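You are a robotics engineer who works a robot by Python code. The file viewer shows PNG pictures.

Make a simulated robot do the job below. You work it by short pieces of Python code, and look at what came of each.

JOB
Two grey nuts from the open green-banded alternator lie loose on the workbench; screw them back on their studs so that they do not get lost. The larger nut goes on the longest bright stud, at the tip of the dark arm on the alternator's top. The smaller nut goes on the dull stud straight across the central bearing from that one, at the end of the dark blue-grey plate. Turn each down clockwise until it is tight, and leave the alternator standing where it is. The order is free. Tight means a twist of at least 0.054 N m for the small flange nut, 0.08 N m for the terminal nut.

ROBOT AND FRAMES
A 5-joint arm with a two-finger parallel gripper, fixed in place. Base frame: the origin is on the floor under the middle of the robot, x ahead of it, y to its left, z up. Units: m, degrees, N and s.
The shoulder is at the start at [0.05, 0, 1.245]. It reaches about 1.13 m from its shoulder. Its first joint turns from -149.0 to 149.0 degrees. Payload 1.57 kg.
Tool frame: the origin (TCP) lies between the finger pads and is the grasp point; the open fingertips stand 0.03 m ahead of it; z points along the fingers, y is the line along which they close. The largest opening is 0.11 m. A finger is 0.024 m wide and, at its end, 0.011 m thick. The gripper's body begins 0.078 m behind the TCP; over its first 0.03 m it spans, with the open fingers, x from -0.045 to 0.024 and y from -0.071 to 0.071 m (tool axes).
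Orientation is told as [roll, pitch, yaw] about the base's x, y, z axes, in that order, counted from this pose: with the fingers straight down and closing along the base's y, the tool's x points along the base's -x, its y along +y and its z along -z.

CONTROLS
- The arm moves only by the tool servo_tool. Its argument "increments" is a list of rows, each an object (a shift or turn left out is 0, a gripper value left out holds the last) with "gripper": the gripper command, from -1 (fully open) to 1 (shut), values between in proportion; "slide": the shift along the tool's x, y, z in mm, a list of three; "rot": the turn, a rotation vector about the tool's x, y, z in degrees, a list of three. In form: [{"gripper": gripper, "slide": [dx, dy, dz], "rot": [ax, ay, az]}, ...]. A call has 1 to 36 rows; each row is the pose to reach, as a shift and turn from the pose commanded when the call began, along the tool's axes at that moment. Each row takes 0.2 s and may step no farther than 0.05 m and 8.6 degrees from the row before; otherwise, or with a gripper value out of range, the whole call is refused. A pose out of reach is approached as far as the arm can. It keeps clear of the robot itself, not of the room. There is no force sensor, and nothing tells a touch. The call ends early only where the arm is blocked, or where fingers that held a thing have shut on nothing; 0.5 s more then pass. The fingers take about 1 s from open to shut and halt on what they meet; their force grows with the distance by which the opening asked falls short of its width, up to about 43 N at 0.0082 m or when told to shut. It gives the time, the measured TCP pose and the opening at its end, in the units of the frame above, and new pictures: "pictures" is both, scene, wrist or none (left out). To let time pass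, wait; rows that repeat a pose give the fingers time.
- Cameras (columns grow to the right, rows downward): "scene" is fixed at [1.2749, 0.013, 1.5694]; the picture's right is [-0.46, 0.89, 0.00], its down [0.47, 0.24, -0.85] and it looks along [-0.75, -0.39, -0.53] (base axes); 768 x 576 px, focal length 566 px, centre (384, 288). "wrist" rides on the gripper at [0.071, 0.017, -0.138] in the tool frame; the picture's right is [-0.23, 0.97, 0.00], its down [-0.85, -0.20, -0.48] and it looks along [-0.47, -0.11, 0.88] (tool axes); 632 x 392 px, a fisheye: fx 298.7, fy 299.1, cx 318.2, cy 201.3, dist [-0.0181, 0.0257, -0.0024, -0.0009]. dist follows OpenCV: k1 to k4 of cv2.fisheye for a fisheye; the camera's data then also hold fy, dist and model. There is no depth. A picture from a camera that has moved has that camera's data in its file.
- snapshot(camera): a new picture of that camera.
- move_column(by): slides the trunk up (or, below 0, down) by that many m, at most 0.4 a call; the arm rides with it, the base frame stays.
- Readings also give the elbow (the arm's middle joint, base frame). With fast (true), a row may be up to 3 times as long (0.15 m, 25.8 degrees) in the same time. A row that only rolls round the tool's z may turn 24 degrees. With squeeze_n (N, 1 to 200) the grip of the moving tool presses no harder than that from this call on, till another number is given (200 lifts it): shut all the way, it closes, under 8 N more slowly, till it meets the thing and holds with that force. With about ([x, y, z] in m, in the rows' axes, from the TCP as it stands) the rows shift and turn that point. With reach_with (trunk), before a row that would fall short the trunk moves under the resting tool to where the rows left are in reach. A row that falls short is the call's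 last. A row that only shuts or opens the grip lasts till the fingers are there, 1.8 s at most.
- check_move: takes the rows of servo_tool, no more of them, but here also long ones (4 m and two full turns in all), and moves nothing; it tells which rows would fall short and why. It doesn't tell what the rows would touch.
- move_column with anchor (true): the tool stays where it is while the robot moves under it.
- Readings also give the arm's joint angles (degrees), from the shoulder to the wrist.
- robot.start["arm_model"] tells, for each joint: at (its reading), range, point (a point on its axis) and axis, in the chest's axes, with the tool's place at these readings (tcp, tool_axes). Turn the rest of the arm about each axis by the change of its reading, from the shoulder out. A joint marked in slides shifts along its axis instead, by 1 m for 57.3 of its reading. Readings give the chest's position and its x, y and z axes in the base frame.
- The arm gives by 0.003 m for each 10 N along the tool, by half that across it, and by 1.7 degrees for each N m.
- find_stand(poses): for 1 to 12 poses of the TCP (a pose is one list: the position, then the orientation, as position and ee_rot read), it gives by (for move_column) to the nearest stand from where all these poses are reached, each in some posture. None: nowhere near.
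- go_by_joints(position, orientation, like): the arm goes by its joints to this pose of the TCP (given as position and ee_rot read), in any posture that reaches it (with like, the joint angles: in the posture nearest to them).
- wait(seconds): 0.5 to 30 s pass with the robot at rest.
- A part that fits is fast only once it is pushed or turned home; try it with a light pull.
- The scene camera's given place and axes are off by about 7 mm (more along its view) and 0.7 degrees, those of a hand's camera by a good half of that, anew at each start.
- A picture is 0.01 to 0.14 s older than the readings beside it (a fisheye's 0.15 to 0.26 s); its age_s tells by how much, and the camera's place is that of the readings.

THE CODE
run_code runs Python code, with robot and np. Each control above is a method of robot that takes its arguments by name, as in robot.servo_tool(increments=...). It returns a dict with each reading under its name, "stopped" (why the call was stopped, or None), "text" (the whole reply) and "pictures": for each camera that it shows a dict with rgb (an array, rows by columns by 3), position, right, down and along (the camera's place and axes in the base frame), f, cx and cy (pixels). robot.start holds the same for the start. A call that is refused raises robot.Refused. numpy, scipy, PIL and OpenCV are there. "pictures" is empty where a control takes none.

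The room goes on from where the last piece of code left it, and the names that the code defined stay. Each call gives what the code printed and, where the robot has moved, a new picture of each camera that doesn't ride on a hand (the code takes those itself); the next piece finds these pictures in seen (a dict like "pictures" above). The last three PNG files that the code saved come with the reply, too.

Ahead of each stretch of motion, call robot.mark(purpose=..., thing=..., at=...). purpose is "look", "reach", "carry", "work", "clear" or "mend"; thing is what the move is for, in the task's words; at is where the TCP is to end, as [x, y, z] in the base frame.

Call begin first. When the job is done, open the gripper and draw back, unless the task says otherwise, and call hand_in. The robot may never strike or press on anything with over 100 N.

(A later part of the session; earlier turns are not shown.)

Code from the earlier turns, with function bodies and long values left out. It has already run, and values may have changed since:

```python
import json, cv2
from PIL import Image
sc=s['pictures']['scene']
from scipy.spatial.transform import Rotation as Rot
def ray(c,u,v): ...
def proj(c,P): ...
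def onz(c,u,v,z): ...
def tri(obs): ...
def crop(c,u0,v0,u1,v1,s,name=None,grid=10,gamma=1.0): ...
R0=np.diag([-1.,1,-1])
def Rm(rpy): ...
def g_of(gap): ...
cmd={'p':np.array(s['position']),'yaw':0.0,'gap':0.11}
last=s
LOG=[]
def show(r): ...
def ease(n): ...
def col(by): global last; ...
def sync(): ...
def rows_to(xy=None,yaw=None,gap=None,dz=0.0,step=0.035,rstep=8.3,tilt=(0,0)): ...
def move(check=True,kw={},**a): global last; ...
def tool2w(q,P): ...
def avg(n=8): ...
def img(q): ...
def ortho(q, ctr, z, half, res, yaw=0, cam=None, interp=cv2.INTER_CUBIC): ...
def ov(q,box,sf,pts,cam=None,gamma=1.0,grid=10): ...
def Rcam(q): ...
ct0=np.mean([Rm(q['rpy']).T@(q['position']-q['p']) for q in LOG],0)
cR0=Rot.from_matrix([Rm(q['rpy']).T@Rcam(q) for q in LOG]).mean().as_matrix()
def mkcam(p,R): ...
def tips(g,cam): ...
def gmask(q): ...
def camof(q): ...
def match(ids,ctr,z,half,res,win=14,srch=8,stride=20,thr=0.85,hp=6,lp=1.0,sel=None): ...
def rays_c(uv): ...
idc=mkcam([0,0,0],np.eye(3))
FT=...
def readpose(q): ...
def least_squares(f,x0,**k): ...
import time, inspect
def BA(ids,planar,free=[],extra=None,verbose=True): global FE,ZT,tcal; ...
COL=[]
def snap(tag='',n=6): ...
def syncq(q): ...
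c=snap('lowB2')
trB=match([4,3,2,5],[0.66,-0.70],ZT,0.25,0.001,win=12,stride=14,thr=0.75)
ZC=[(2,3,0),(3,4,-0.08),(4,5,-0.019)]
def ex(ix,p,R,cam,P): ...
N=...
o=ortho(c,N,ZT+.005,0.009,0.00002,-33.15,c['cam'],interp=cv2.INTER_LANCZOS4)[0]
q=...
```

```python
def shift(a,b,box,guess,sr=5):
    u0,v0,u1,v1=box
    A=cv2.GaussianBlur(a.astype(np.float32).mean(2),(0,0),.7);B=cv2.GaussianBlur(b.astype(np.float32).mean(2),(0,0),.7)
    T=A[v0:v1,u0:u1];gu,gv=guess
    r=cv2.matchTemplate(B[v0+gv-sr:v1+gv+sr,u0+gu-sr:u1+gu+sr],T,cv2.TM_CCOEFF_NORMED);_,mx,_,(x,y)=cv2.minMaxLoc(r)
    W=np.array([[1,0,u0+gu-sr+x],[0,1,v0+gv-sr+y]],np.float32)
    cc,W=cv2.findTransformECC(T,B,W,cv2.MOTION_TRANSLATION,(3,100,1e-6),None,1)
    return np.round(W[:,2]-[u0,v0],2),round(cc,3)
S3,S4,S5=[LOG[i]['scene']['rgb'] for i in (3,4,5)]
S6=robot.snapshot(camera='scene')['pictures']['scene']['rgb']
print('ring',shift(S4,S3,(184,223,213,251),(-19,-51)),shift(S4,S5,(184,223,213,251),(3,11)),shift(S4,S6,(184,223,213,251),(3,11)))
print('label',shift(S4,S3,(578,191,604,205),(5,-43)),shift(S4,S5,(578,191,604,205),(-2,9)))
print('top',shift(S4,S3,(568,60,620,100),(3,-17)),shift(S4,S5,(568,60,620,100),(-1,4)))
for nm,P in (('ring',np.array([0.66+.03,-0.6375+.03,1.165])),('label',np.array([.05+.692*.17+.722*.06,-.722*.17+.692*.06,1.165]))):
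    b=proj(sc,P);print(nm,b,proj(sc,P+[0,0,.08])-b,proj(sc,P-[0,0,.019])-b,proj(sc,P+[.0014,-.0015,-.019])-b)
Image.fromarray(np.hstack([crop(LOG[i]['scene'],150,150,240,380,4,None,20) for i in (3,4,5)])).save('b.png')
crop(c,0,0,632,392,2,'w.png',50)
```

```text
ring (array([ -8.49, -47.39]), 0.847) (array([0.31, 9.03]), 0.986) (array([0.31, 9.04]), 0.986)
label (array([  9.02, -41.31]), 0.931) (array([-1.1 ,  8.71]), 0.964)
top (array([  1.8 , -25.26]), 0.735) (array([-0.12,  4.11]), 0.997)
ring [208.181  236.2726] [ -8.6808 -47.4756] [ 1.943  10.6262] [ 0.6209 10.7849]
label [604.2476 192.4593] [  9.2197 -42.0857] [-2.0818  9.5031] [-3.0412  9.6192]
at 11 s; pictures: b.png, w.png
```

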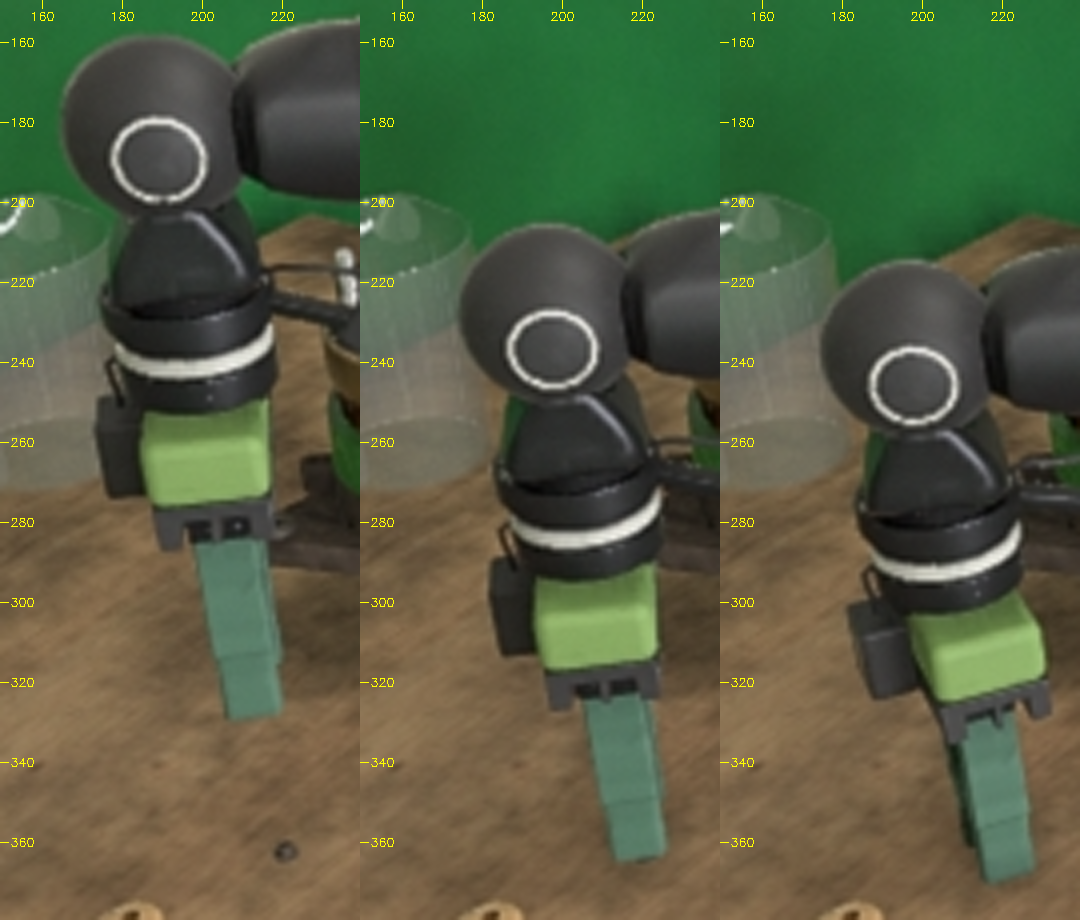

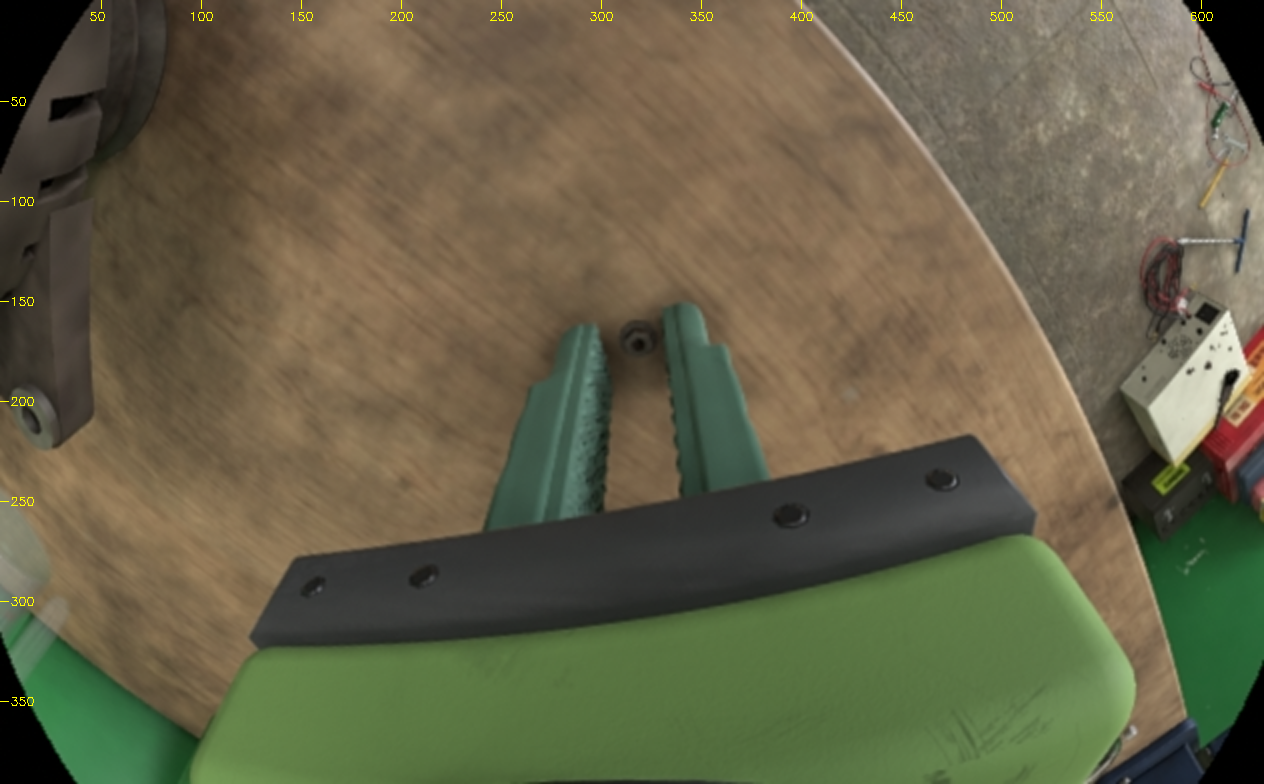

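```python
robot.mark(purpose='reach',thing='small flange nut',at=[0.659,-0.637,0.911])
col(0.004)
print(last['text'])
c=snap('lowB3')
crop(c,280,135,360,215,12,'a.png',5,0.7)
trB=match([6,5,4,3,2],[0.66,-0.70],ZT,0.25,0.001,win=12,stride=14,thr=0.75)
ZC=[(2,3,0),(3,6,-0.095)]
BA([2,3,4,5,6],trB,extra=ex)
print('tip height',c['P'][2]-LOG[5]['P'][2],'tcp over bench at touch',LOG[5]['P'][2]-ZT)
print('ring',shift(S4,c['scene']['rgb'],(184,223,213,251),(3,11)))
```

```text
t 11.8 p [0.6619, -0.6379, 0.9107] rot [-0.1, 0.1, -33.1] gap 0.0197 j [46.2, 0.0, 0.0, 20.9, -0.1, -90.0, -13.0] chest 1.1502 stopped None
clock: 11.8
position: [0.6619, -0.6379, 0.9107]
ee_rot: [-0.1, 0.1, -33.1]
finger_gap: 0.0197
joint angles: [46.2, 0.0, 0.0, 20.9, -0.1, -90.0, -13.0]
elbow: [0.594, -0.5637, 1.1488]
trunk travel left (down, up): [-0.645, 0.325]
chest position: [-0.0002, 0.0001, 1.1502]
chest axes: [[1.0, 0.0, 0.0003], [0.0, 1.0, -0.0002], [-0.0003, 0.0002, 1.0]]
pic 6 lowB3 [ 0.6613 -0.6384  0.9119]
2 hoverB [ 0.6459 -0.6602  1.0055] [ -0.24   0.15 -47.67] d [ 1.09  0.36 -0.6   0.23  0.24  0.3 ]
3 overB [ 0.6575 -0.6416  1.0055] [ -0.36  -0.27 -48.02] d [-2.11 -3.53 -1.31 -0.03 -0.04  0.08]
4 lowB [ 0.6595 -0.6376  0.9293] [ -0.31  -0.23 -48.05] d [ 0.34  0.22  2.25  0.01 -0.07  0.02]
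5 lowB2 [ 0.6616 -0.6386  0.911 ] [ -0.17   0.03 -33.14] d [-0.7   0.07  1.28 -0.09  0.24  0.  ]
6 lowB3 [ 0.6616 -0.6387  0.9103] [  0.02  -0.05 -33.15] d [ 0.37 -0.29 -1.62  0.06 -0.17 -0.02]
cam [ 0.0713  0.0172 -0.1424] [ 0.2  -0.13  0.09  9.94  0.1   0.46] sd [0.58 0.44 0.91 0.15 0.13 0.14 1.   0.14 0.21] ZT 0.8799389644747303 med err 0.054574986272578514 399
tip height -0.0007416342513041352 tcp over bench at touch 0.03105663452483931
ring (array([-0.31,  8.3 ]), 0.986)
at 12 s; pictures: scene, a.png
```

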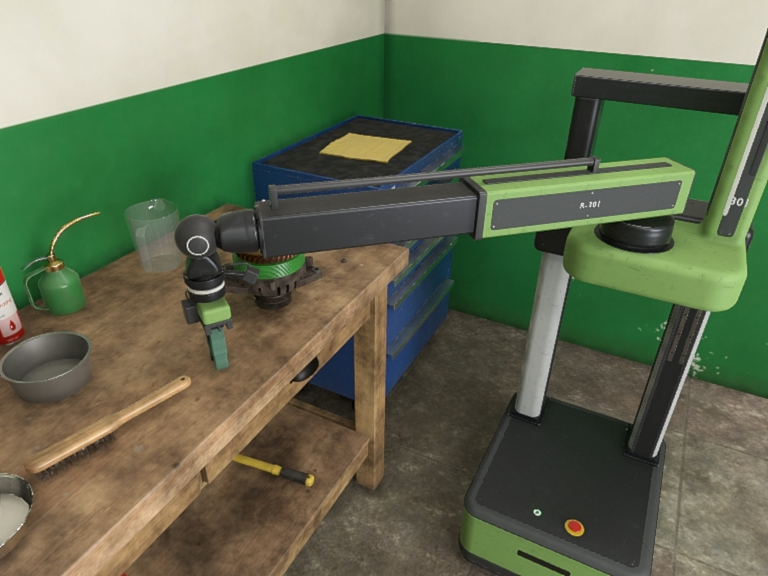

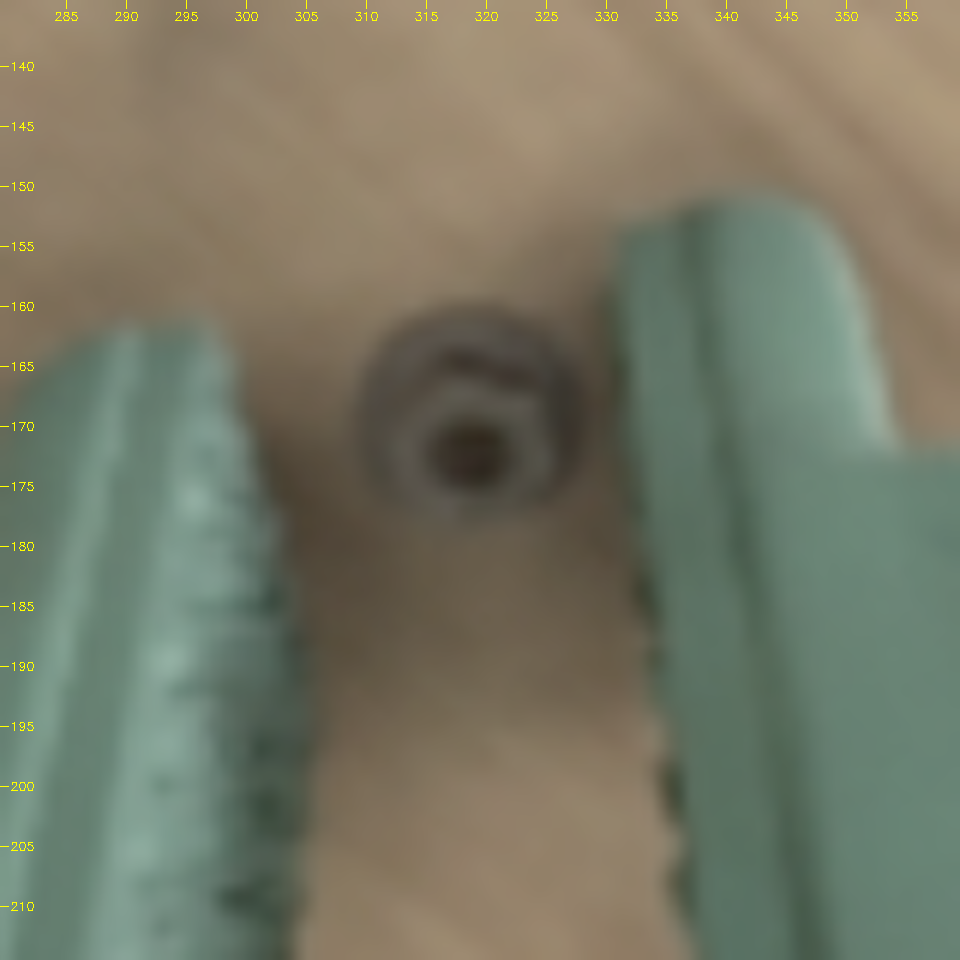

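```python
def snap(tag='',n=6,settle=True):
    global last
    if settle: last=robot.wait(seconds=0.5);show(last)
    ims=[robot.snapshot(camera='wrist')['pictures']['wrist'] for _ in range(n)]
    c=ims[-1];c['avg']=np.mean([i['rgb'] for i in ims],0);c['rgb']=c['avg'].round().astype(np.uint8)
    c['p']=np.array(last['position']);c['rpy']=np.array(last['ee_rot']);c['gap']=last['finger_gap'];c['j']=last['joint angles'];c['tag']=tag;c['chest']=last['chest position']
    c['scene']=robot.snapshot(camera='scene')['pictures']['scene'];c['cmd']={k:np.copy(v) for k,v in cmd.items()}
    if not settle: c['sxy']=10
    p,R=readpose(c);c['P']=p;c['R']=R;c['cam']=mkcam(p+R@tcal['position'],R@Rcam(tcal))
    LOG.append(c);print('pic',len(LOG)-1,tag,p,[i['age_s'] for i in ims]);return c
c=snap('lowB4')
crop(c,280,135,360,215,12,'a.png',5,0.7)
trB=match([7,6,5,4,3,2],[0.66,-0.70],ZT,0.25,0.001,win=12,stride=14,thr=0.75)
ZC=[(2,3,0),(3,7,-0.095)]
BA([2,3,4,5,6,7],trB,extra=ex)
print('rise',c['P'][2]-LOG[6]['P'][2],'tcp over bench',c['P'][2]-ZT)
print('ring',shift(S4,c['scene']['rgb'],(184,223,213,251),(3,11)))
```

```text
t 12.3 p [0.6622, -0.6381, 0.9107] rot [-0.2, 0.1, -33.1] gap 0.0197 j [46.2, 0.0, 0.0, 20.9, -0.2, -90.1, -13.0] chest 1.1505 stopped None
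pic 7 lowB4 [ 0.6616 -0.6387  0.9119] [0.244, 0.244, 0.244, 0.244, 0.244, 0.244]
2 hoverB [ 0.6458 -0.6604  1.0061] [ -0.22   0.18 -47.67] d [ 0.91  0.11 -0.03  0.26  0.25  0.31]
3 overB [ 0.6574 -0.6417  1.0061] [ -0.35  -0.25 -48.01] d [-2.18 -3.54 -0.7  -0.   -0.03  0.09]
4 lowB [ 0.6596 -0.6376  0.9292] [ -0.32  -0.19 -48.04] d [ 0.44  0.25  2.1   0.04 -0.04  0.04]
5 lowB2 [ 0.6616 -0.6387  0.9109] [ -0.14   0.01 -33.13] d [-0.75  0.    1.14 -0.07  0.21  0.02]
6 lowB3 [ 0.6616 -0.6388  0.9101] [  0.05  -0.09 -33.14] d [ 0.31 -0.32 -1.73  0.05 -0.21 -0.02]
7 lowB4 [ 0.6616 -0.6386  0.9111] [ -0.24   0.07 -33.16] d [ 0.01  0.08 -0.78 -0.03  0.03 -0.04]
cam [ 0.0716  0.017  -0.1424] [ 0.13 -0.05  0.11  7.89  0.11  0.47] sd [0.56 0.42 0.91 0.14 0.12 0.13 0.99 0.14 0.21] ZT 0.8778880551193347 med err 0.05472491948008008 422
rise 0.0009529100166101312 tcp over bench 0.033208457470909614
ring (array([-0.51,  8.35]), 0.979)
at 12 s; pictures: scene, a.png
```

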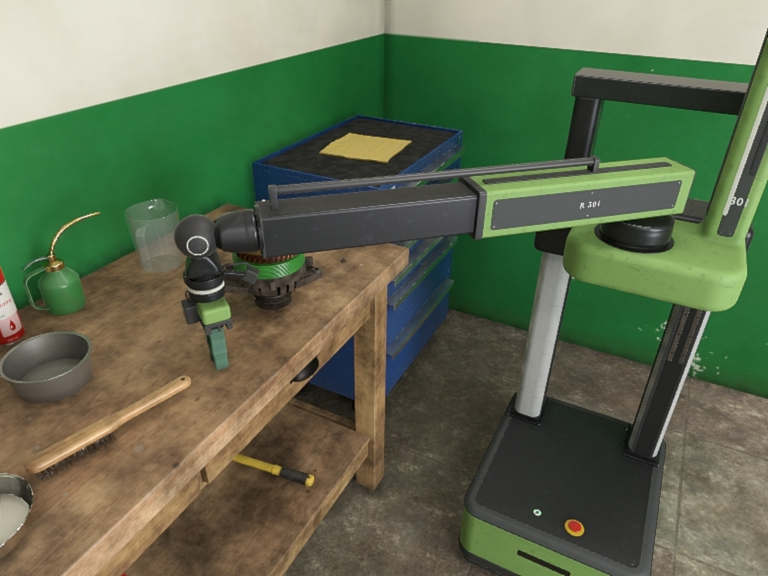

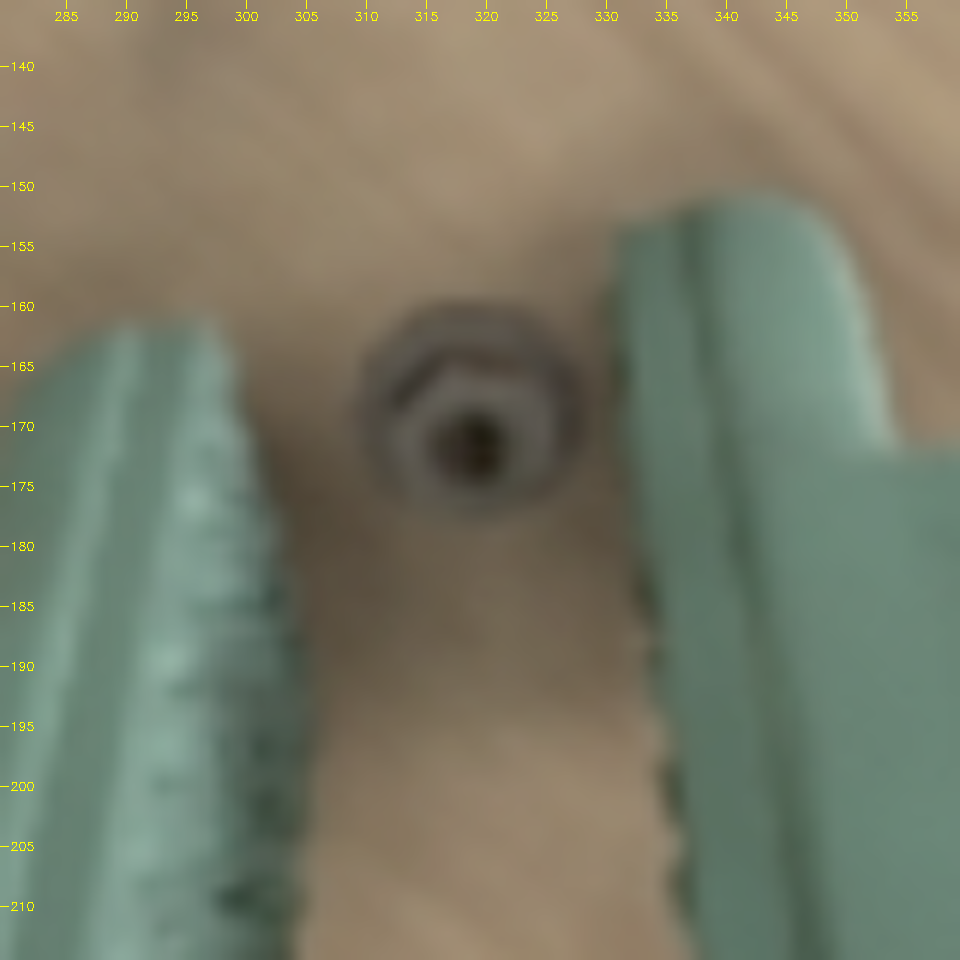

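```python
FT+= [(.0197,1,-1,297.6,160.4),(.0197,1,1,330.4,153.1)]
ZC=[(2,3,0),(3,7,-0.0948)]
BA([2,3,4,5,6,7],trB,extra=ex)
q=c
for uv,h in (((318.8,168.4),.001),((318.7,171.4),.005)):
    N=onz(q['cam'],*uv,ZT+h);print(N,q['R'].T@(N-q['P']))
N=(onz(q['cam'],318.8,168.4,ZT+.001)+onz(q['cam'],318.7,171.4,ZT+.005))/2
NB=N.copy()
syncq(c)
move(xy=N[:2],yaw=-33.2,step=0.002)
col(0.0007)
c=snap('lowB5')
crop(c,280,135,360,215,12,'a.png',5,0.7)
trB=match([8,7,6,5,4,3,2],[0.66,-0.70],ZT,0.25,0.001,win=12,stride=14,thr=0.75)
BA([2,3,4,5,6,7,8],trB,extra=ex)
print('rise',c['P'][2]-LOG[6]['P'][2])
q=LOG[7];N=(onz(q['cam'],318.8,168.4,ZT+.001)+onz(q['cam'],318.7,171.4,ZT+.005))/2;print(c['R'].T@(N-c['P']))
print('ring',shift(S4,c['scene']['rgb'],(184,223,213,251),(3,9)))
```

```text
2 hoverB [ 0.6458 -0.6604  1.006 ] [ -0.22   0.19 -47.67] d [ 0.93  0.11 -0.13  0.27  0.25  0.31]
3 overB [ 0.6574 -0.6417  1.006 ] [ -0.35  -0.24 -48.01] d [-2.19 -3.57 -0.8  -0.   -0.03  0.09]
4 lowB [ 0.6596 -0.6376  0.9292] [ -0.32  -0.19 -48.04] d [ 0.42  0.22  2.12  0.03 -0.04  0.04]
5 lowB2 [ 0.6616 -0.6386  0.9109] [ -0.14   0.01 -33.13] d [-0.75  0.01  1.2  -0.07  0.21  0.02]
6 lowB3 [ 0.6616 -0.6387  0.9102] [  0.04  -0.09 -33.14] d [ 0.31 -0.31 -1.67  0.05 -0.21 -0.02]
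7 lowB4 [ 0.6616 -0.6386  0.9112] [ -0.24   0.07 -33.16] d [ 0.02  0.08 -0.72 -0.03  0.03 -0.04]
cam [ 0.0716  0.0169 -0.1425] [ 0.13 -0.04  0.1   8.29  0.1   0.48] sd [0.54 0.41 0.82 0.14 0.12 0.13 0.92 0.13 0.17] ZT 0.8782875952856506 med err 0.05477399782027634 422
[ 0.6599 -0.6363  0.8793] [0.0026 0.0011 0.0319]
[ 0.6602 -0.6366  0.8833] [0.0022 0.001  0.0279]
t 13.1 p [0.6595, -0.636, 0.9112] rot [0.2, -0.2, -33.0] gap 0.0197 j [46.3, 0.0, 0.0, 20.7, 0.3, -89.9, -13.1] chest 1.1505 stopped None
t 13.9 p [0.6597, -0.6338, 0.912] rot [0.2, -0.2, -33.0] gap 0.0197 j [46.3, 0.0, 0.0, 20.7, 0.3, -89.9, -13.1] chest 1.1518 stopped None
t 14.4 p [0.6597, -0.6338, 0.912] rot [0.2, -0.2, -33.0] gap 0.0197 j [46.3, 0.0, 0.0, 20.7, 0.3, -89.9, -13.1] chest 1.1518 stopped None
pic 8 lowB5 [ 0.6593 -0.6343  0.9124] [0.221, 0.221, 0.221, 0.221, 0.221, 0.221]
2 hoverB [ 0.6457 -0.6601  1.0061] [ -0.21   0.17 -47.64] d [ 0.81  0.42 -0.02  0.26  0.24  0.33]
3 overB [ 0.6573 -0.6414  1.0062] [ -0.34  -0.25 -47.98] d [-2.29 -3.24 -0.67  0.   -0.04  0.12]
4 lowB [ 0.6595 -0.6373  0.9292] [ -0.31  -0.2  -48.02] d [ 0.35  0.55  2.13  0.04 -0.05  0.06]
5 lowB2 [ 0.6615 -0.6383  0.9109] [ -0.12   0.   -33.1 ] d [-0.85  0.33  1.22 -0.06  0.19  0.05]
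6 lowB3 [ 0.6616 -0.6385  0.9098] [ -0.04  -0.02 -33.13] d [ 0.28 -0.06 -2.05  0.02 -0.11 -0.  ]
7 lowB4 [ 0.6615 -0.6382  0.9113] [ -0.18   0.04 -33.12] d [-0.1   0.45 -0.55 -0.01 -0.03  0.  ]
8 lowB5 [ 0.6596 -0.6355  0.9123] [  0.25  -0.19 -33.13] d [ 0.33 -1.27 -0.05 -0.01 -0.01 -0.1 ]
cam [ 0.0717  0.017  -0.1425] [ 0.12 -0.05  0.1   8.08  0.11  0.49] sd [0.52 0.4  0.82 0.13 0.12 0.13 0.91 0.13 0.17] ZT 0.8780814147945363 med err 0.048559637095479974 427
rise 0.0024913740339188584
[-0.0006 -0.0004  0.0312]
ring (array([1.81, 7.  ]), 0.992)
at 14 s; pictures: scene, a.png
```

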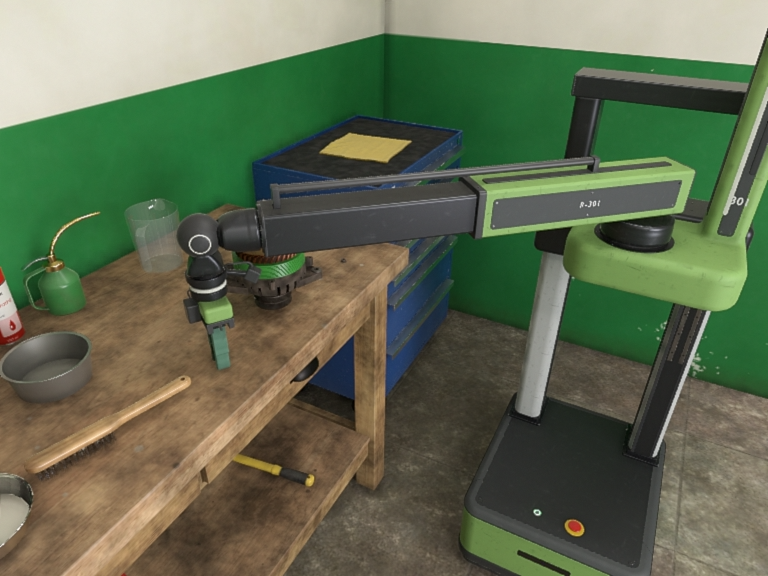

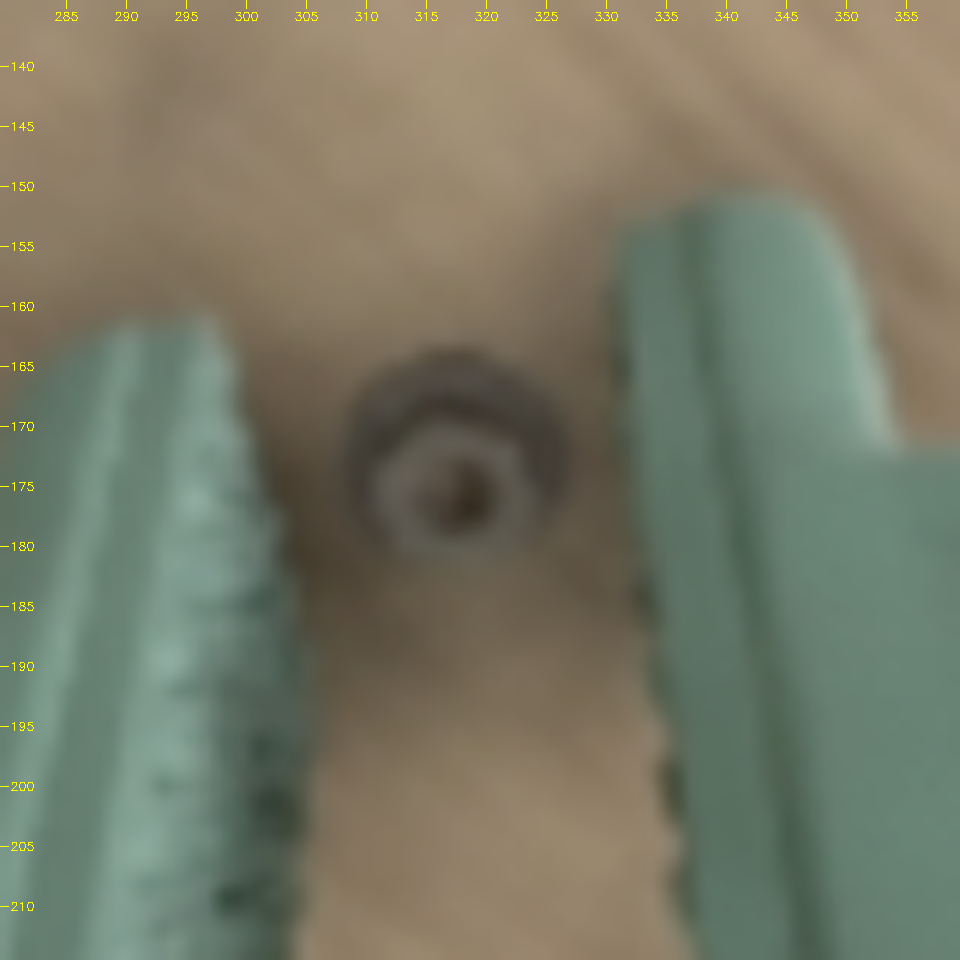

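```python
def grip(g,sq=None):
    global last
    kw={} if sq is None else {'squeeze_n':sq}
    last=robot.servo_tool(increments=[{'gripper':g}],**kw);show(last);return last
grip(1,16)
c=snap('gripB')
crop(c,280,135,360,215,12,'a.png',5,0.6)
```

```text
t 15.6 p [0.6595, -0.6338, 0.912] rot [0.2, -0.2, -33.0] gap 0.0069 j [46.3, 0.0, 0.0, 20.7, 0.3, -89.9, -13.2] chest 1.1518 stopped None
t 16.1 p [0.6595, -0.6338, 0.912] rot [0.2, -0.2, -33.0] gap 0.0069 j [46.3, 0.0, 0.0, 20.7, 0.3, -89.9, -13.2] chest 1.1518 stopped None
pic 9 gripB [ 0.6591 -0.6343  0.9123] [0.224, 0.224, 0.224, 0.224, 0.224, 0.224]
at 16 s; pictures: scene, a.png
```

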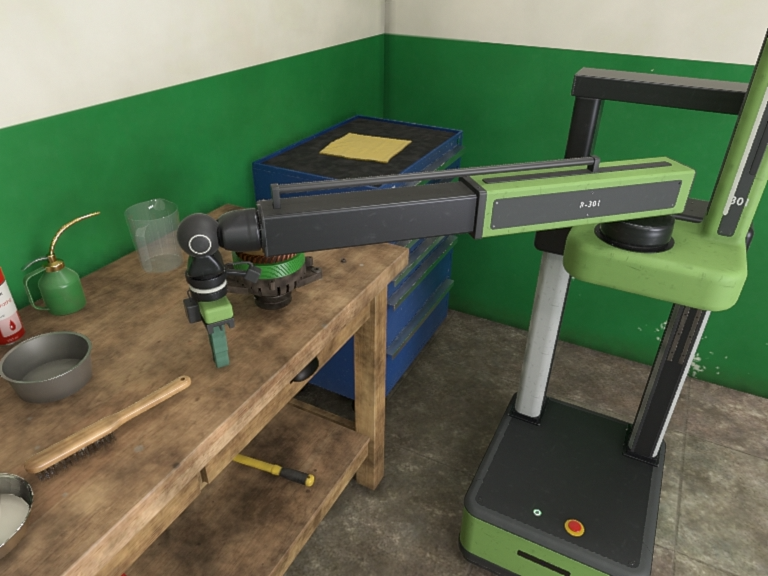

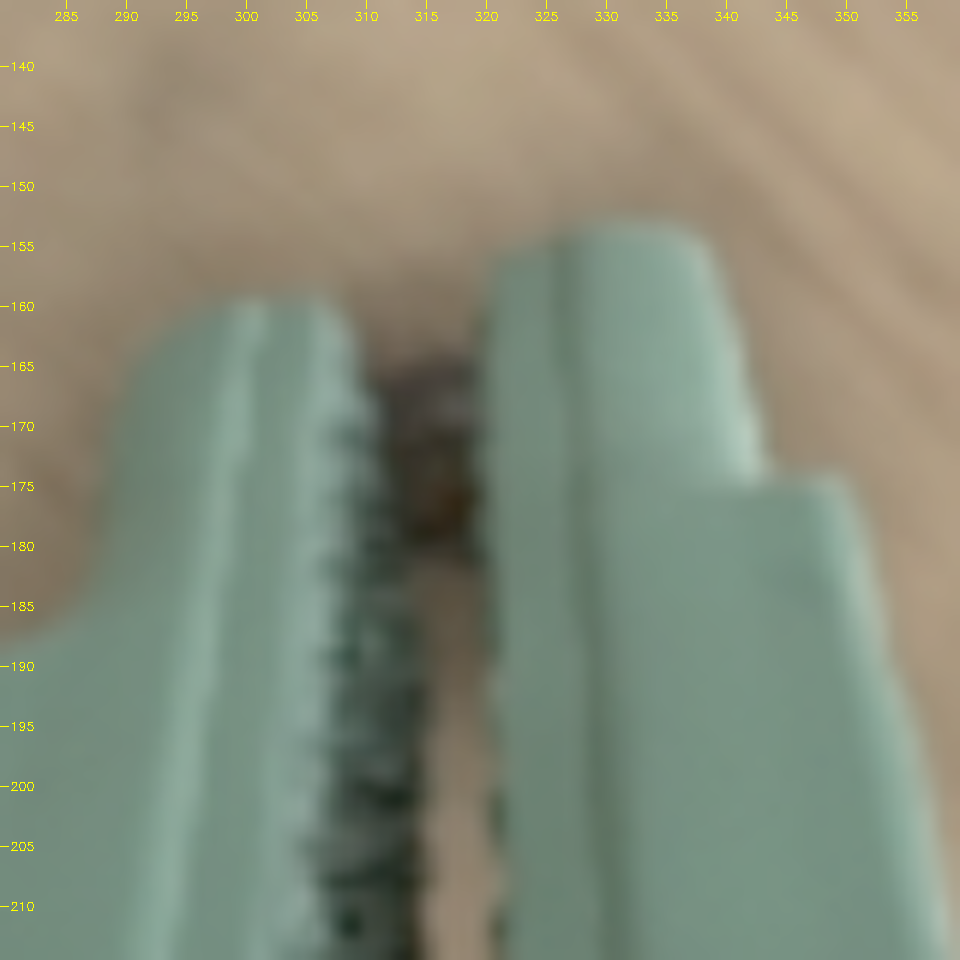

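```python
SC0=dict(sc);SC0['avg']=np.mean([LOG[i]['scene']['rgb'] for i in (0,1)]+[sc['rgb']],0);SC0['rgb']=SC0['avg'].astype(np.uint8)
for i in (0,1):
    p,R=readpose(LOG[i]);LOG[i]['P']=p;LOG[i]['R']=R;LOG[i]['cam']=mkcam(p+R@tcal['position'],R@Rcam(tcal))
def tw(i,P): return LOG[i]['P']+LOG[i]['R']@np.array(P)
ear=tri([(LOG[2]['cam'],130.5,190.5),(LOG[4]['cam'],64.5,256),(LOG[5]['cam'],15,208.5)]);print(ear)
hole=tri([(LOG[2]['cam'],447.3,179),(LOG[1]['cam'],67.5,283)]);print(hole)
CP=[([N[0],N[1],ZT+.002],(220.9,362.4)),(ear[0],(217.7,280.4)),(tw(5,[0,.019,.03]),(222.2,369.1)),(tw(2,[0,.024,.03]),(209,321)),
    (tw(0,[-.012,-.055,.03]),(493,527)),(tw(0,[-.012,.055,.03]),(589,568)),(onz(LOG[2]['cam'],513.5,200,ZT),(138.5,448))]
def scam(x):
    R=Rcam(sc)@Rot.from_rotvec(x[3:],degrees=True).as_matrix()
    return dict(f=sc['f'],cx=sc['cx'],cy=sc['cy'],position=sc['position']+x[:3]*1e-3,right=R[:,0],down=R[:,1],along=R[:,2])
f=lambda x:np.r_[np.ravel([proj(scam(x),P)-uv for P,uv in CP])/.7,x[:3]/7,x[3:]/.7]
o=least_squares(f,np.zeros(6));scal=scam(o.x);print(o.x,o.fun.round(1))
base=onz(scal,273,298.5,ZT);print('base',base)
for z in (1.04,1.05,1.06,1.07,1.08,1.09):
    print(z,'bearing',onz(scal,264,214.5,z),'big',onz(scal,235.5,212.5,z),'small',onz(scal,285.3,205,z),'third',onz(scal,263,200,z))
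crop(SC0,220,190,320,260,12,'a.png',10,0.8)
```

```text
(array([ 0.5168, -0.7572,  0.9525]), [array([-0.09, -0.16]), array([-0.06,  0.41]), array([ 0.25, -0.23])])
(array([ 0.759 , -0.6276,  0.9186]), [array([-0.69, -0.79]), array([0.12, 0.61])])
[-1.5972 11.5947 -2.4318  0.5138  0.4971 -0.3601] [-0.3  0.3 -0.3  0.8 -0.2 -1.7 -0.3 -0.   0.6  0.5 -0.3 -0.   0.8  0.1
 -0.2  1.7 -0.3  0.7  0.7 -0.5]
base [ 0.4257 -0.6891  0.8781]
1.04 bearing [ 0.3476 -0.7544  1.04  ] big [ 0.3696 -0.818   1.04  ] small [ 0.2801 -0.7443  1.04  ] third [ 0.2809 -0.8088  1.04  ]
1.05 bearing [ 0.3652 -0.7396  1.05  ] big [ 0.3868 -0.802   1.05  ] small [ 0.2989 -0.7298  1.05  ] third [ 0.2997 -0.793   1.05  ]
1.06 bearing [ 0.3827 -0.7248  1.06  ] big [ 0.4039 -0.786   1.06  ] small [ 0.3178 -0.7152  1.06  ] third [ 0.3185 -0.7771  1.06  ]
1.07 bearing [ 0.4003 -0.71    1.07  ] big [ 0.4211 -0.77    1.07  ] small [ 0.3366 -0.7006  1.07  ] third [ 0.3374 -0.7613  1.07  ]
1.08 bearing [ 0.4179 -0.6952  1.08  ] big [ 0.4382 -0.754   1.08  ] small [ 0.3555 -0.686   1.08  ] third [ 0.3562 -0.7455  1.08  ]
1.09 bearing [ 0.4354 -0.6805  1.09  ] big [ 0.4554 -0.738   1.09  ] small [ 0.3743 -0.6714  1.09  ] third [ 0.375  -0.7297  1.09  ]
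at 16 s; pictures: a.png
```

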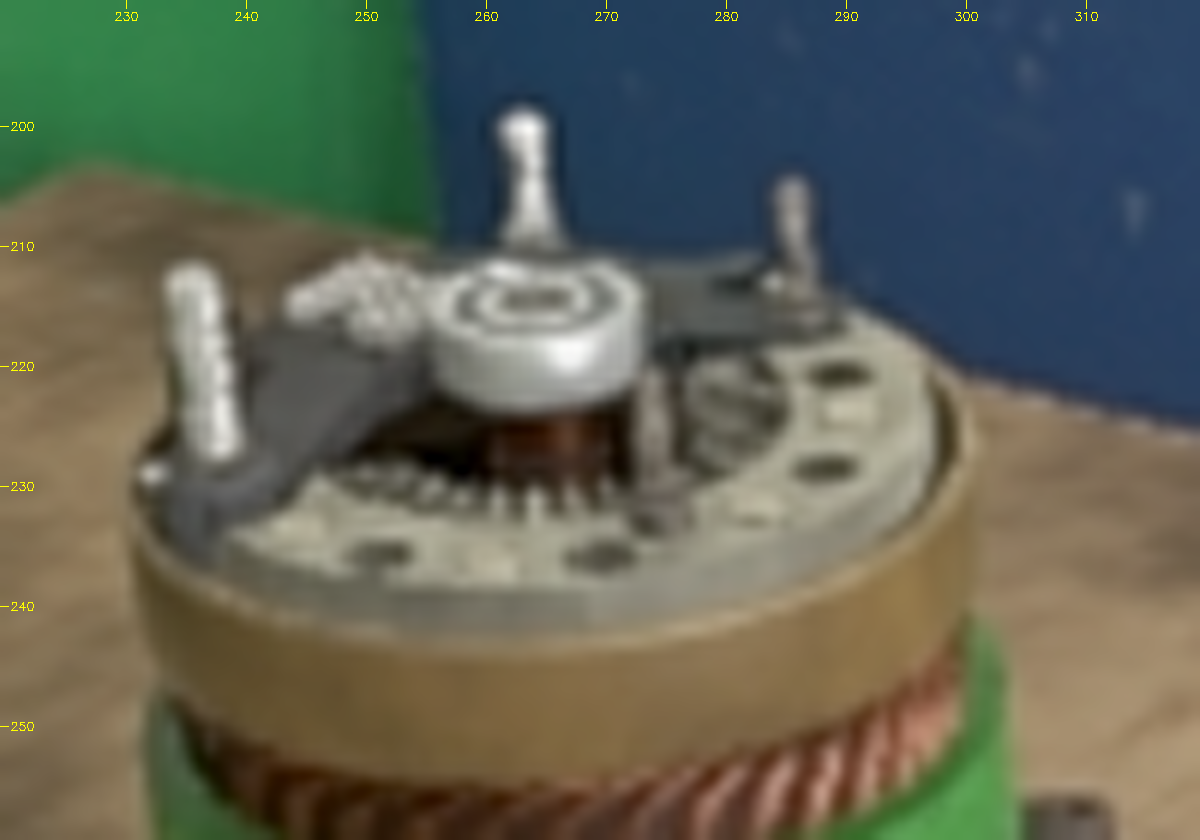

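```python
syncq(LOG[8])
robot.mark(purpose='carry',thing='small flange nut',at=[0.38,-0.667,1.128])
col(0.25)
c=snap('upB')
crop(c,0,0,632,392,2,'w.png',50)
crop(c,280,135,360,215,12,'a.png',5,0.6)
```

```text
t 19.4 p [0.6593, -0.6361, 1.1622] rot [0.2, -0.2, -33.0] gap 0.0069 j [46.3, 0.0, 0.0, 20.6, 0.3, -89.9, -13.2] chest 1.3994 stopped None
t 19.9 p [0.6594, -0.6361, 1.162] rot [0.2, -0.2, -33.0] gap 0.0069 j [46.3, 0.0, 0.0, 20.6, 0.3, -89.9, -13.2] chest 1.3993 stopped None
pic 10 upB [ 0.6597 -0.6354  1.1624] [0.221, 0.221, 0.221, 0.221, 0.221, 0.221]
at 20 s; pictures: scene, w.png, a.png
```

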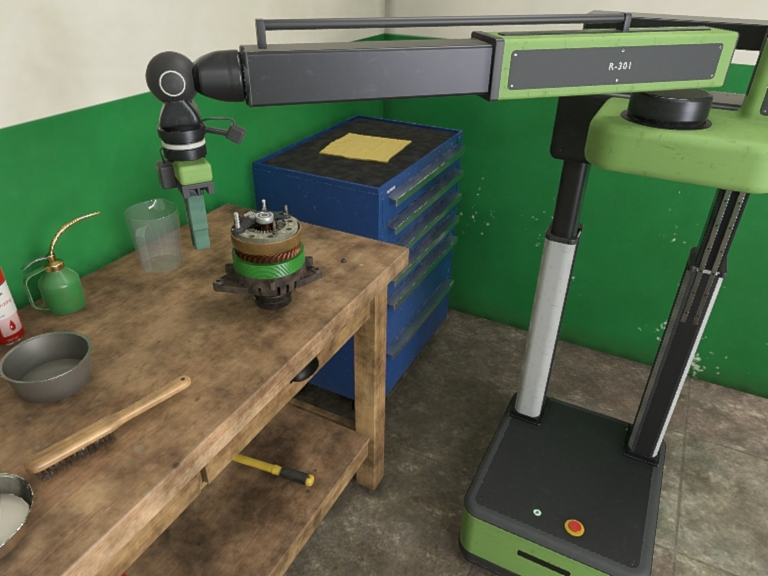

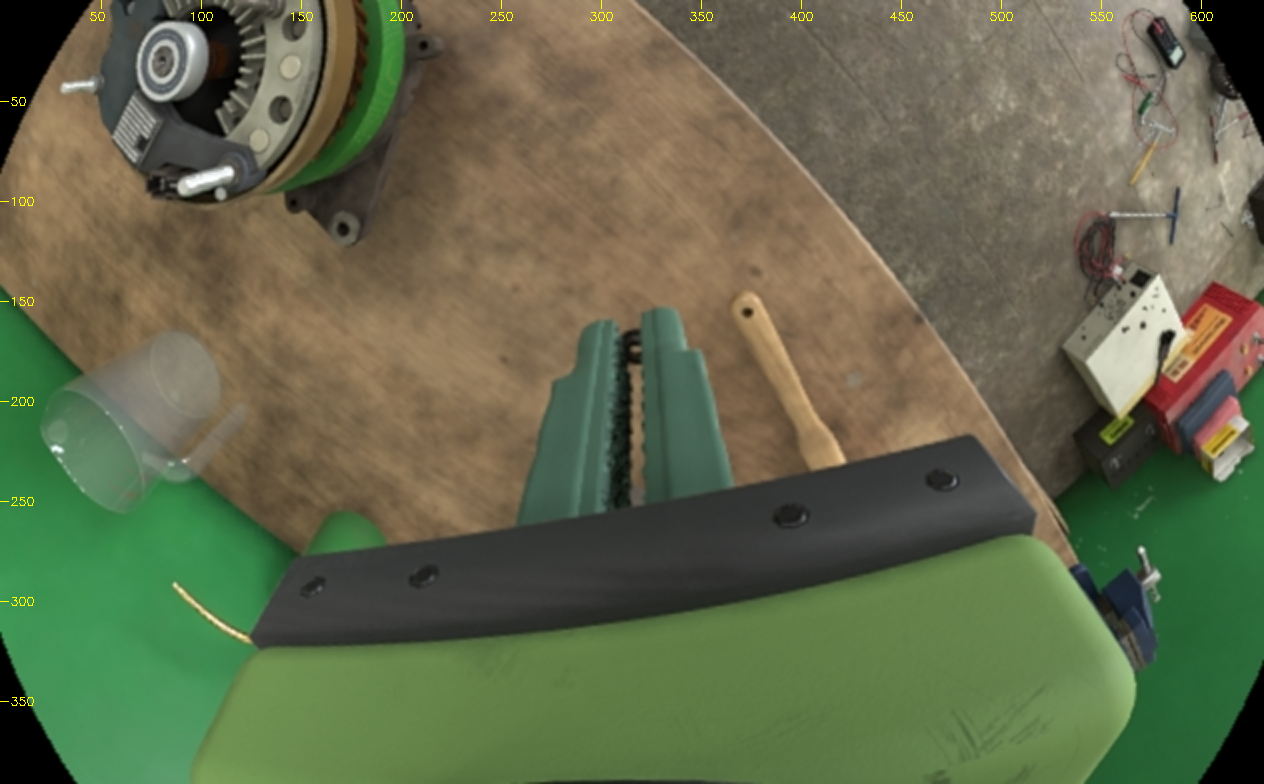

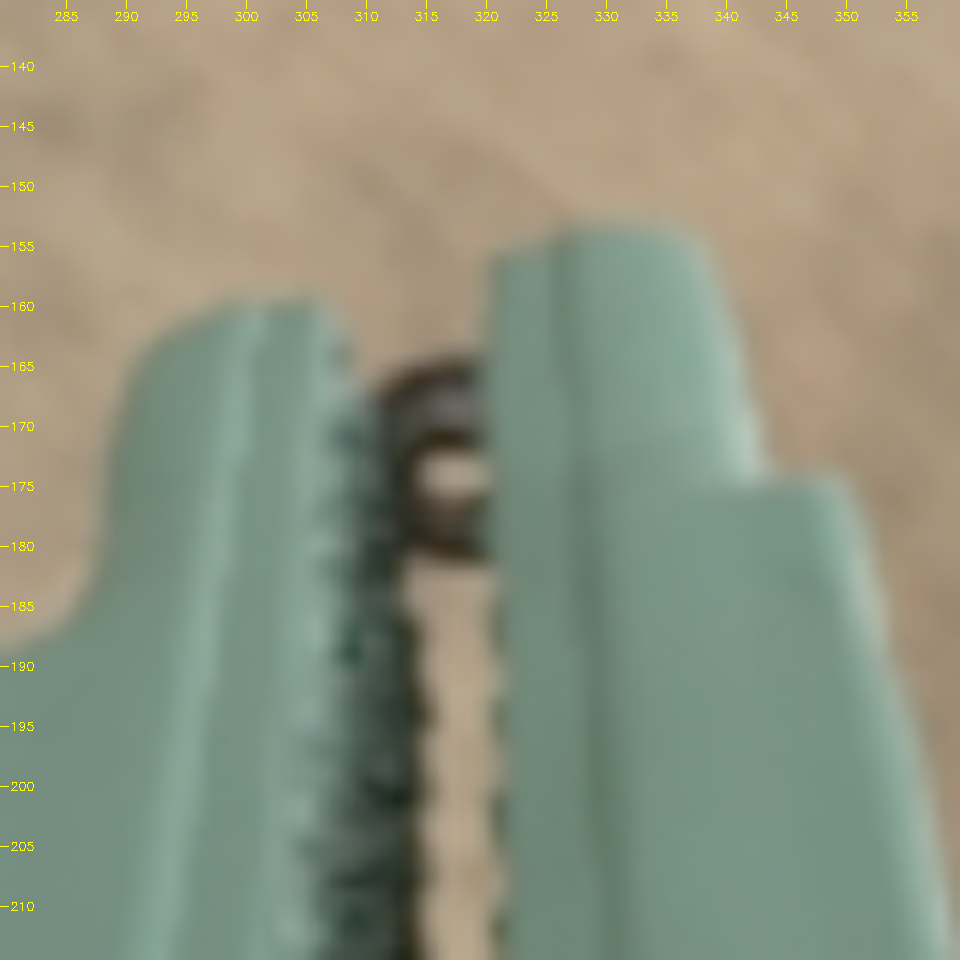

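```python
B=tri([(scal,235.5,212.5),(c['cam'],91.5,93)]);print(B)
assert B[0][2]<1.115
syncq(c)
move(xy=[0.47,-0.657],yaw=55,step=0.026,rstep=8.3)
c=snap('midB')
crop(c,0,0,632,392,2,'w.png',50)
move(xy=[0.381,-0.667],yaw=101,step=0.026,rstep=8.3)
c=snap('overS')
crop(c,0,0,632,392,2,'w2.png',50)
```

```text
(array([ 0.4854, -0.7116,  1.1072]), [array([-0.62, -0.04]), array([-0.08, -1.42])])
t 23.4 p [0.4695, -0.658, 1.1629] rot [0.1, 0.3, 55.2] gap 0.0069 j [57.4, 0.0, 0.0, 15.0, -0.3, -90.1, -112.5] chest 1.3993 stopped None
t 23.9 p [0.4698, -0.6578, 1.1628] rot [0.1, 0.2, 55.1] gap 0.0069 j [57.4, 0.0, 0.0, 14.9, -0.2, -90.1, -112.4] chest 1.3993 stopped None
pic 11 midB [ 0.4694 -0.6573  1.1628] [0.221, 0.221, 0.221, 0.221, 0.221, 0.221]
t 25.9 p [0.3808, -0.6683, 1.1611] rot [0.0, -0.2, 100.9] gap 0.0069 j [63.6, 0.0, 0.0, 13.0, 0.1, -90.2, -164.5] chest 1.3993 stopped None
t 26.4 p [0.3807, -0.6684, 1.1611] rot [0.1, -0.2, 100.8] gap 0.0069 j [63.6, 0.0, 0.0, 13.0, 0.0, -90.2, -164.4] chest 1.3993 stopped None
pic 12 overS [ 0.3813 -0.6672  1.1621] [0.244, 0.244, 0.244, 0.244, 0.244, 0.244]
at 26 s; pictures: scene, w.png, w2.png
```

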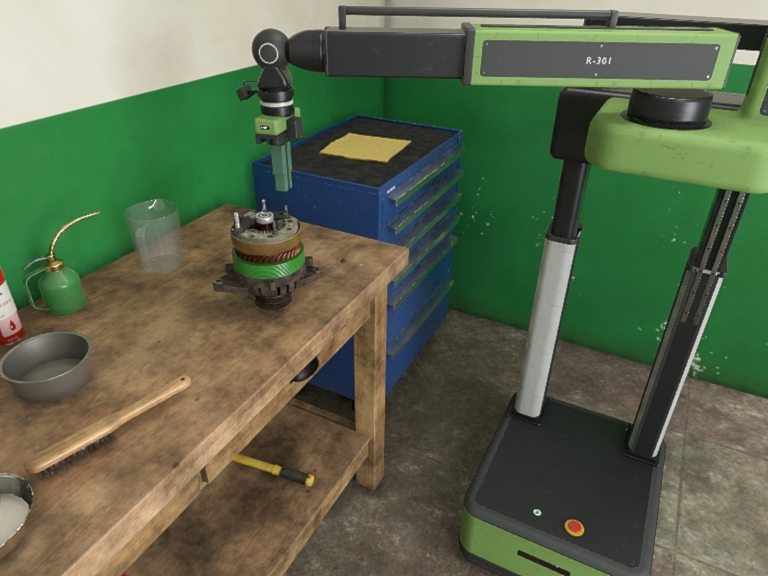

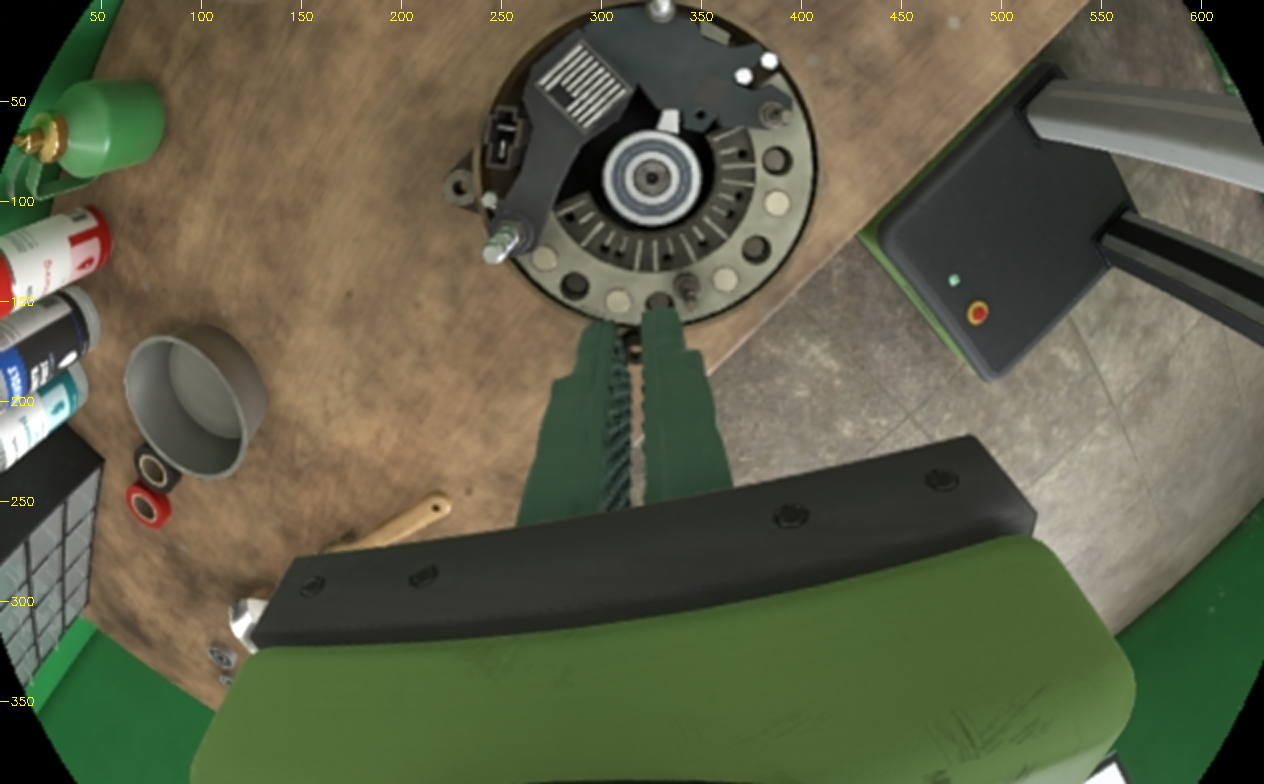

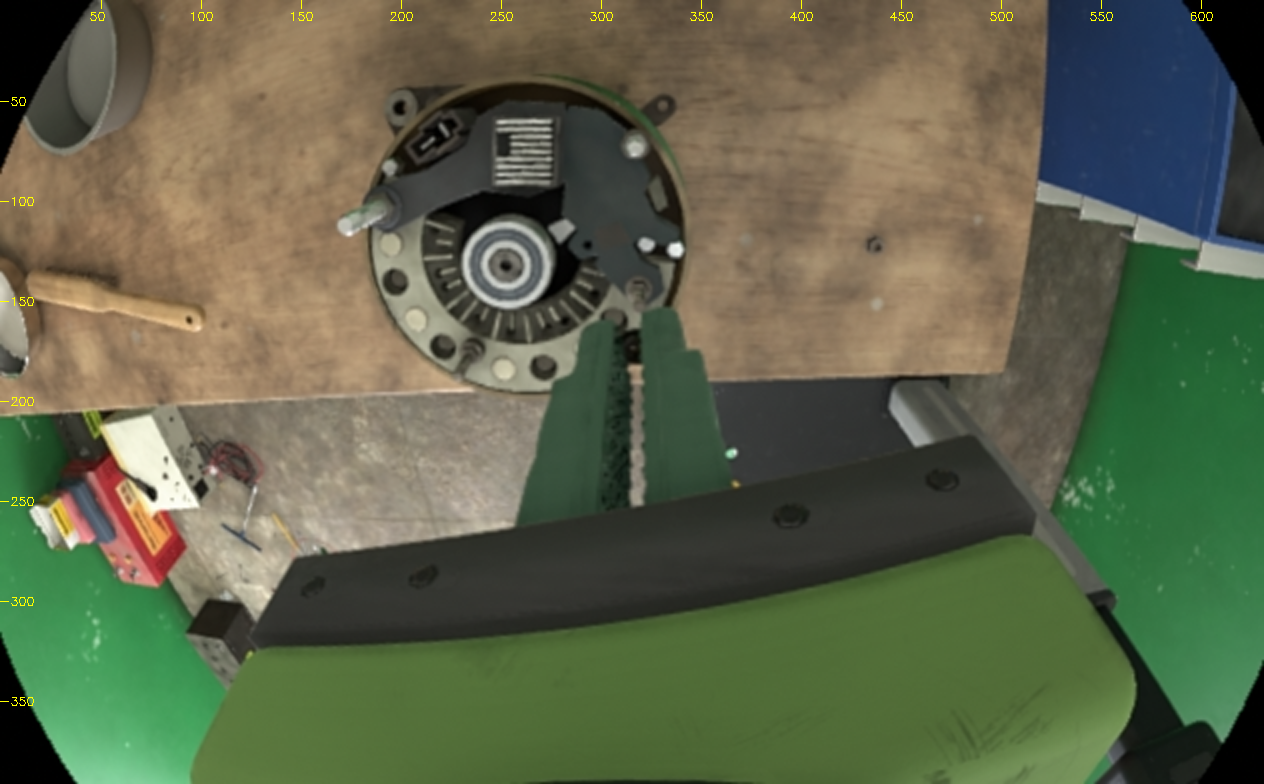

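```python
Image.fromarray(np.hstack([crop(LOG[11],365,36,405,76,16,None,5,0.8),crop(LOG[12],298,125,338,165,16,None,5,0.8)])).save('a.png')
Image.fromarray(np.hstack([crop(LOG[10],84,66,128,110,10,None,5),crop(LOG[11],232,98,276,142,10,None,5),crop(LOG[12],162,84,206,128,10,None,5)])).save('b.png')
Image.fromarray(np.hstack([crop(LOG[12],165,30,355,205,5,None,20,0.7),cv2.resize(crop(LOG[12],426,106,446,136,16,None,5),(583,875))])).save('c.png')
def ontable(P): return P[1]<-0.565 and P[0]>0.12 and np.hypot(P[0]-.43,P[1]+.69)>0.05
trT=match([11,12,10,3,2],[0.5,-0.8],ZT,0.4,0.0014,win=12,stride=16,thr=0.75,sel=ontable);print(len(trT))
trB=match([8,7,3,2,10],[0.66,-0.70],ZT,0.25,0.001,win=14,stride=22,thr=0.75,lp=1.3,sel=ontable)
ZC=[(2,3,0),(3,7,-0.0948),(8,10,0.25),(10,11,0),(11,12,0)];COL=[(8,10)]
BA([2,3,7,8,10,11,12],trB+trT,extra=ex)
```

```text
330
2 hoverB [ 0.6456 -0.6596  1.0063] [ -0.2    0.15 -47.63] d [0.73 0.92 0.26 0.25 0.22 0.35]
3 overB [ 0.6574 -0.6409  1.0065] [ -0.34  -0.25 -47.98] d [-2.25 -2.75 -0.38 -0.   -0.04  0.12]
7 lowB4 [ 0.6616 -0.6378  0.9115] [ -0.18   0.05 -33.1 ] d [ 0.03  0.87 -0.33 -0.   -0.02  0.02]
8 lowB5 [ 0.6597 -0.6351  0.9125] [  0.26  -0.18 -33.1 ] d [ 0.43 -0.82  0.18  0.   -0.01 -0.07]
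10 upB [ 0.6597 -0.6351  1.1623] [  0.29  -0.18 -33.09] d [ 0.02  0.34 -0.06  0.04 -0.01 -0.05]
11 midB [ 0.4696 -0.6574  1.1625] [ 0.13  0.13 55.11] d [ 0.18 -0.1  -0.26  0.03  0.    0.04]
12 overS [ 0.3807 -0.6674  1.1627] [  0.03  -0.14 100.8 ] d [-0.65 -0.29  0.59 -0.02 -0.06  0.02]
cam [ 0.0718  0.0171 -0.1425] [ 0.07 -0.09  0.25  7.96  0.1   0.5 ] sd [0.32 0.19 0.65 0.04 0.06 0.1  0.7  0.13 0.15] ZT 0.8779600149962496 med err 0.042929888139317335 472
at 26 s; pictures: a.png, b.png, c.png
```

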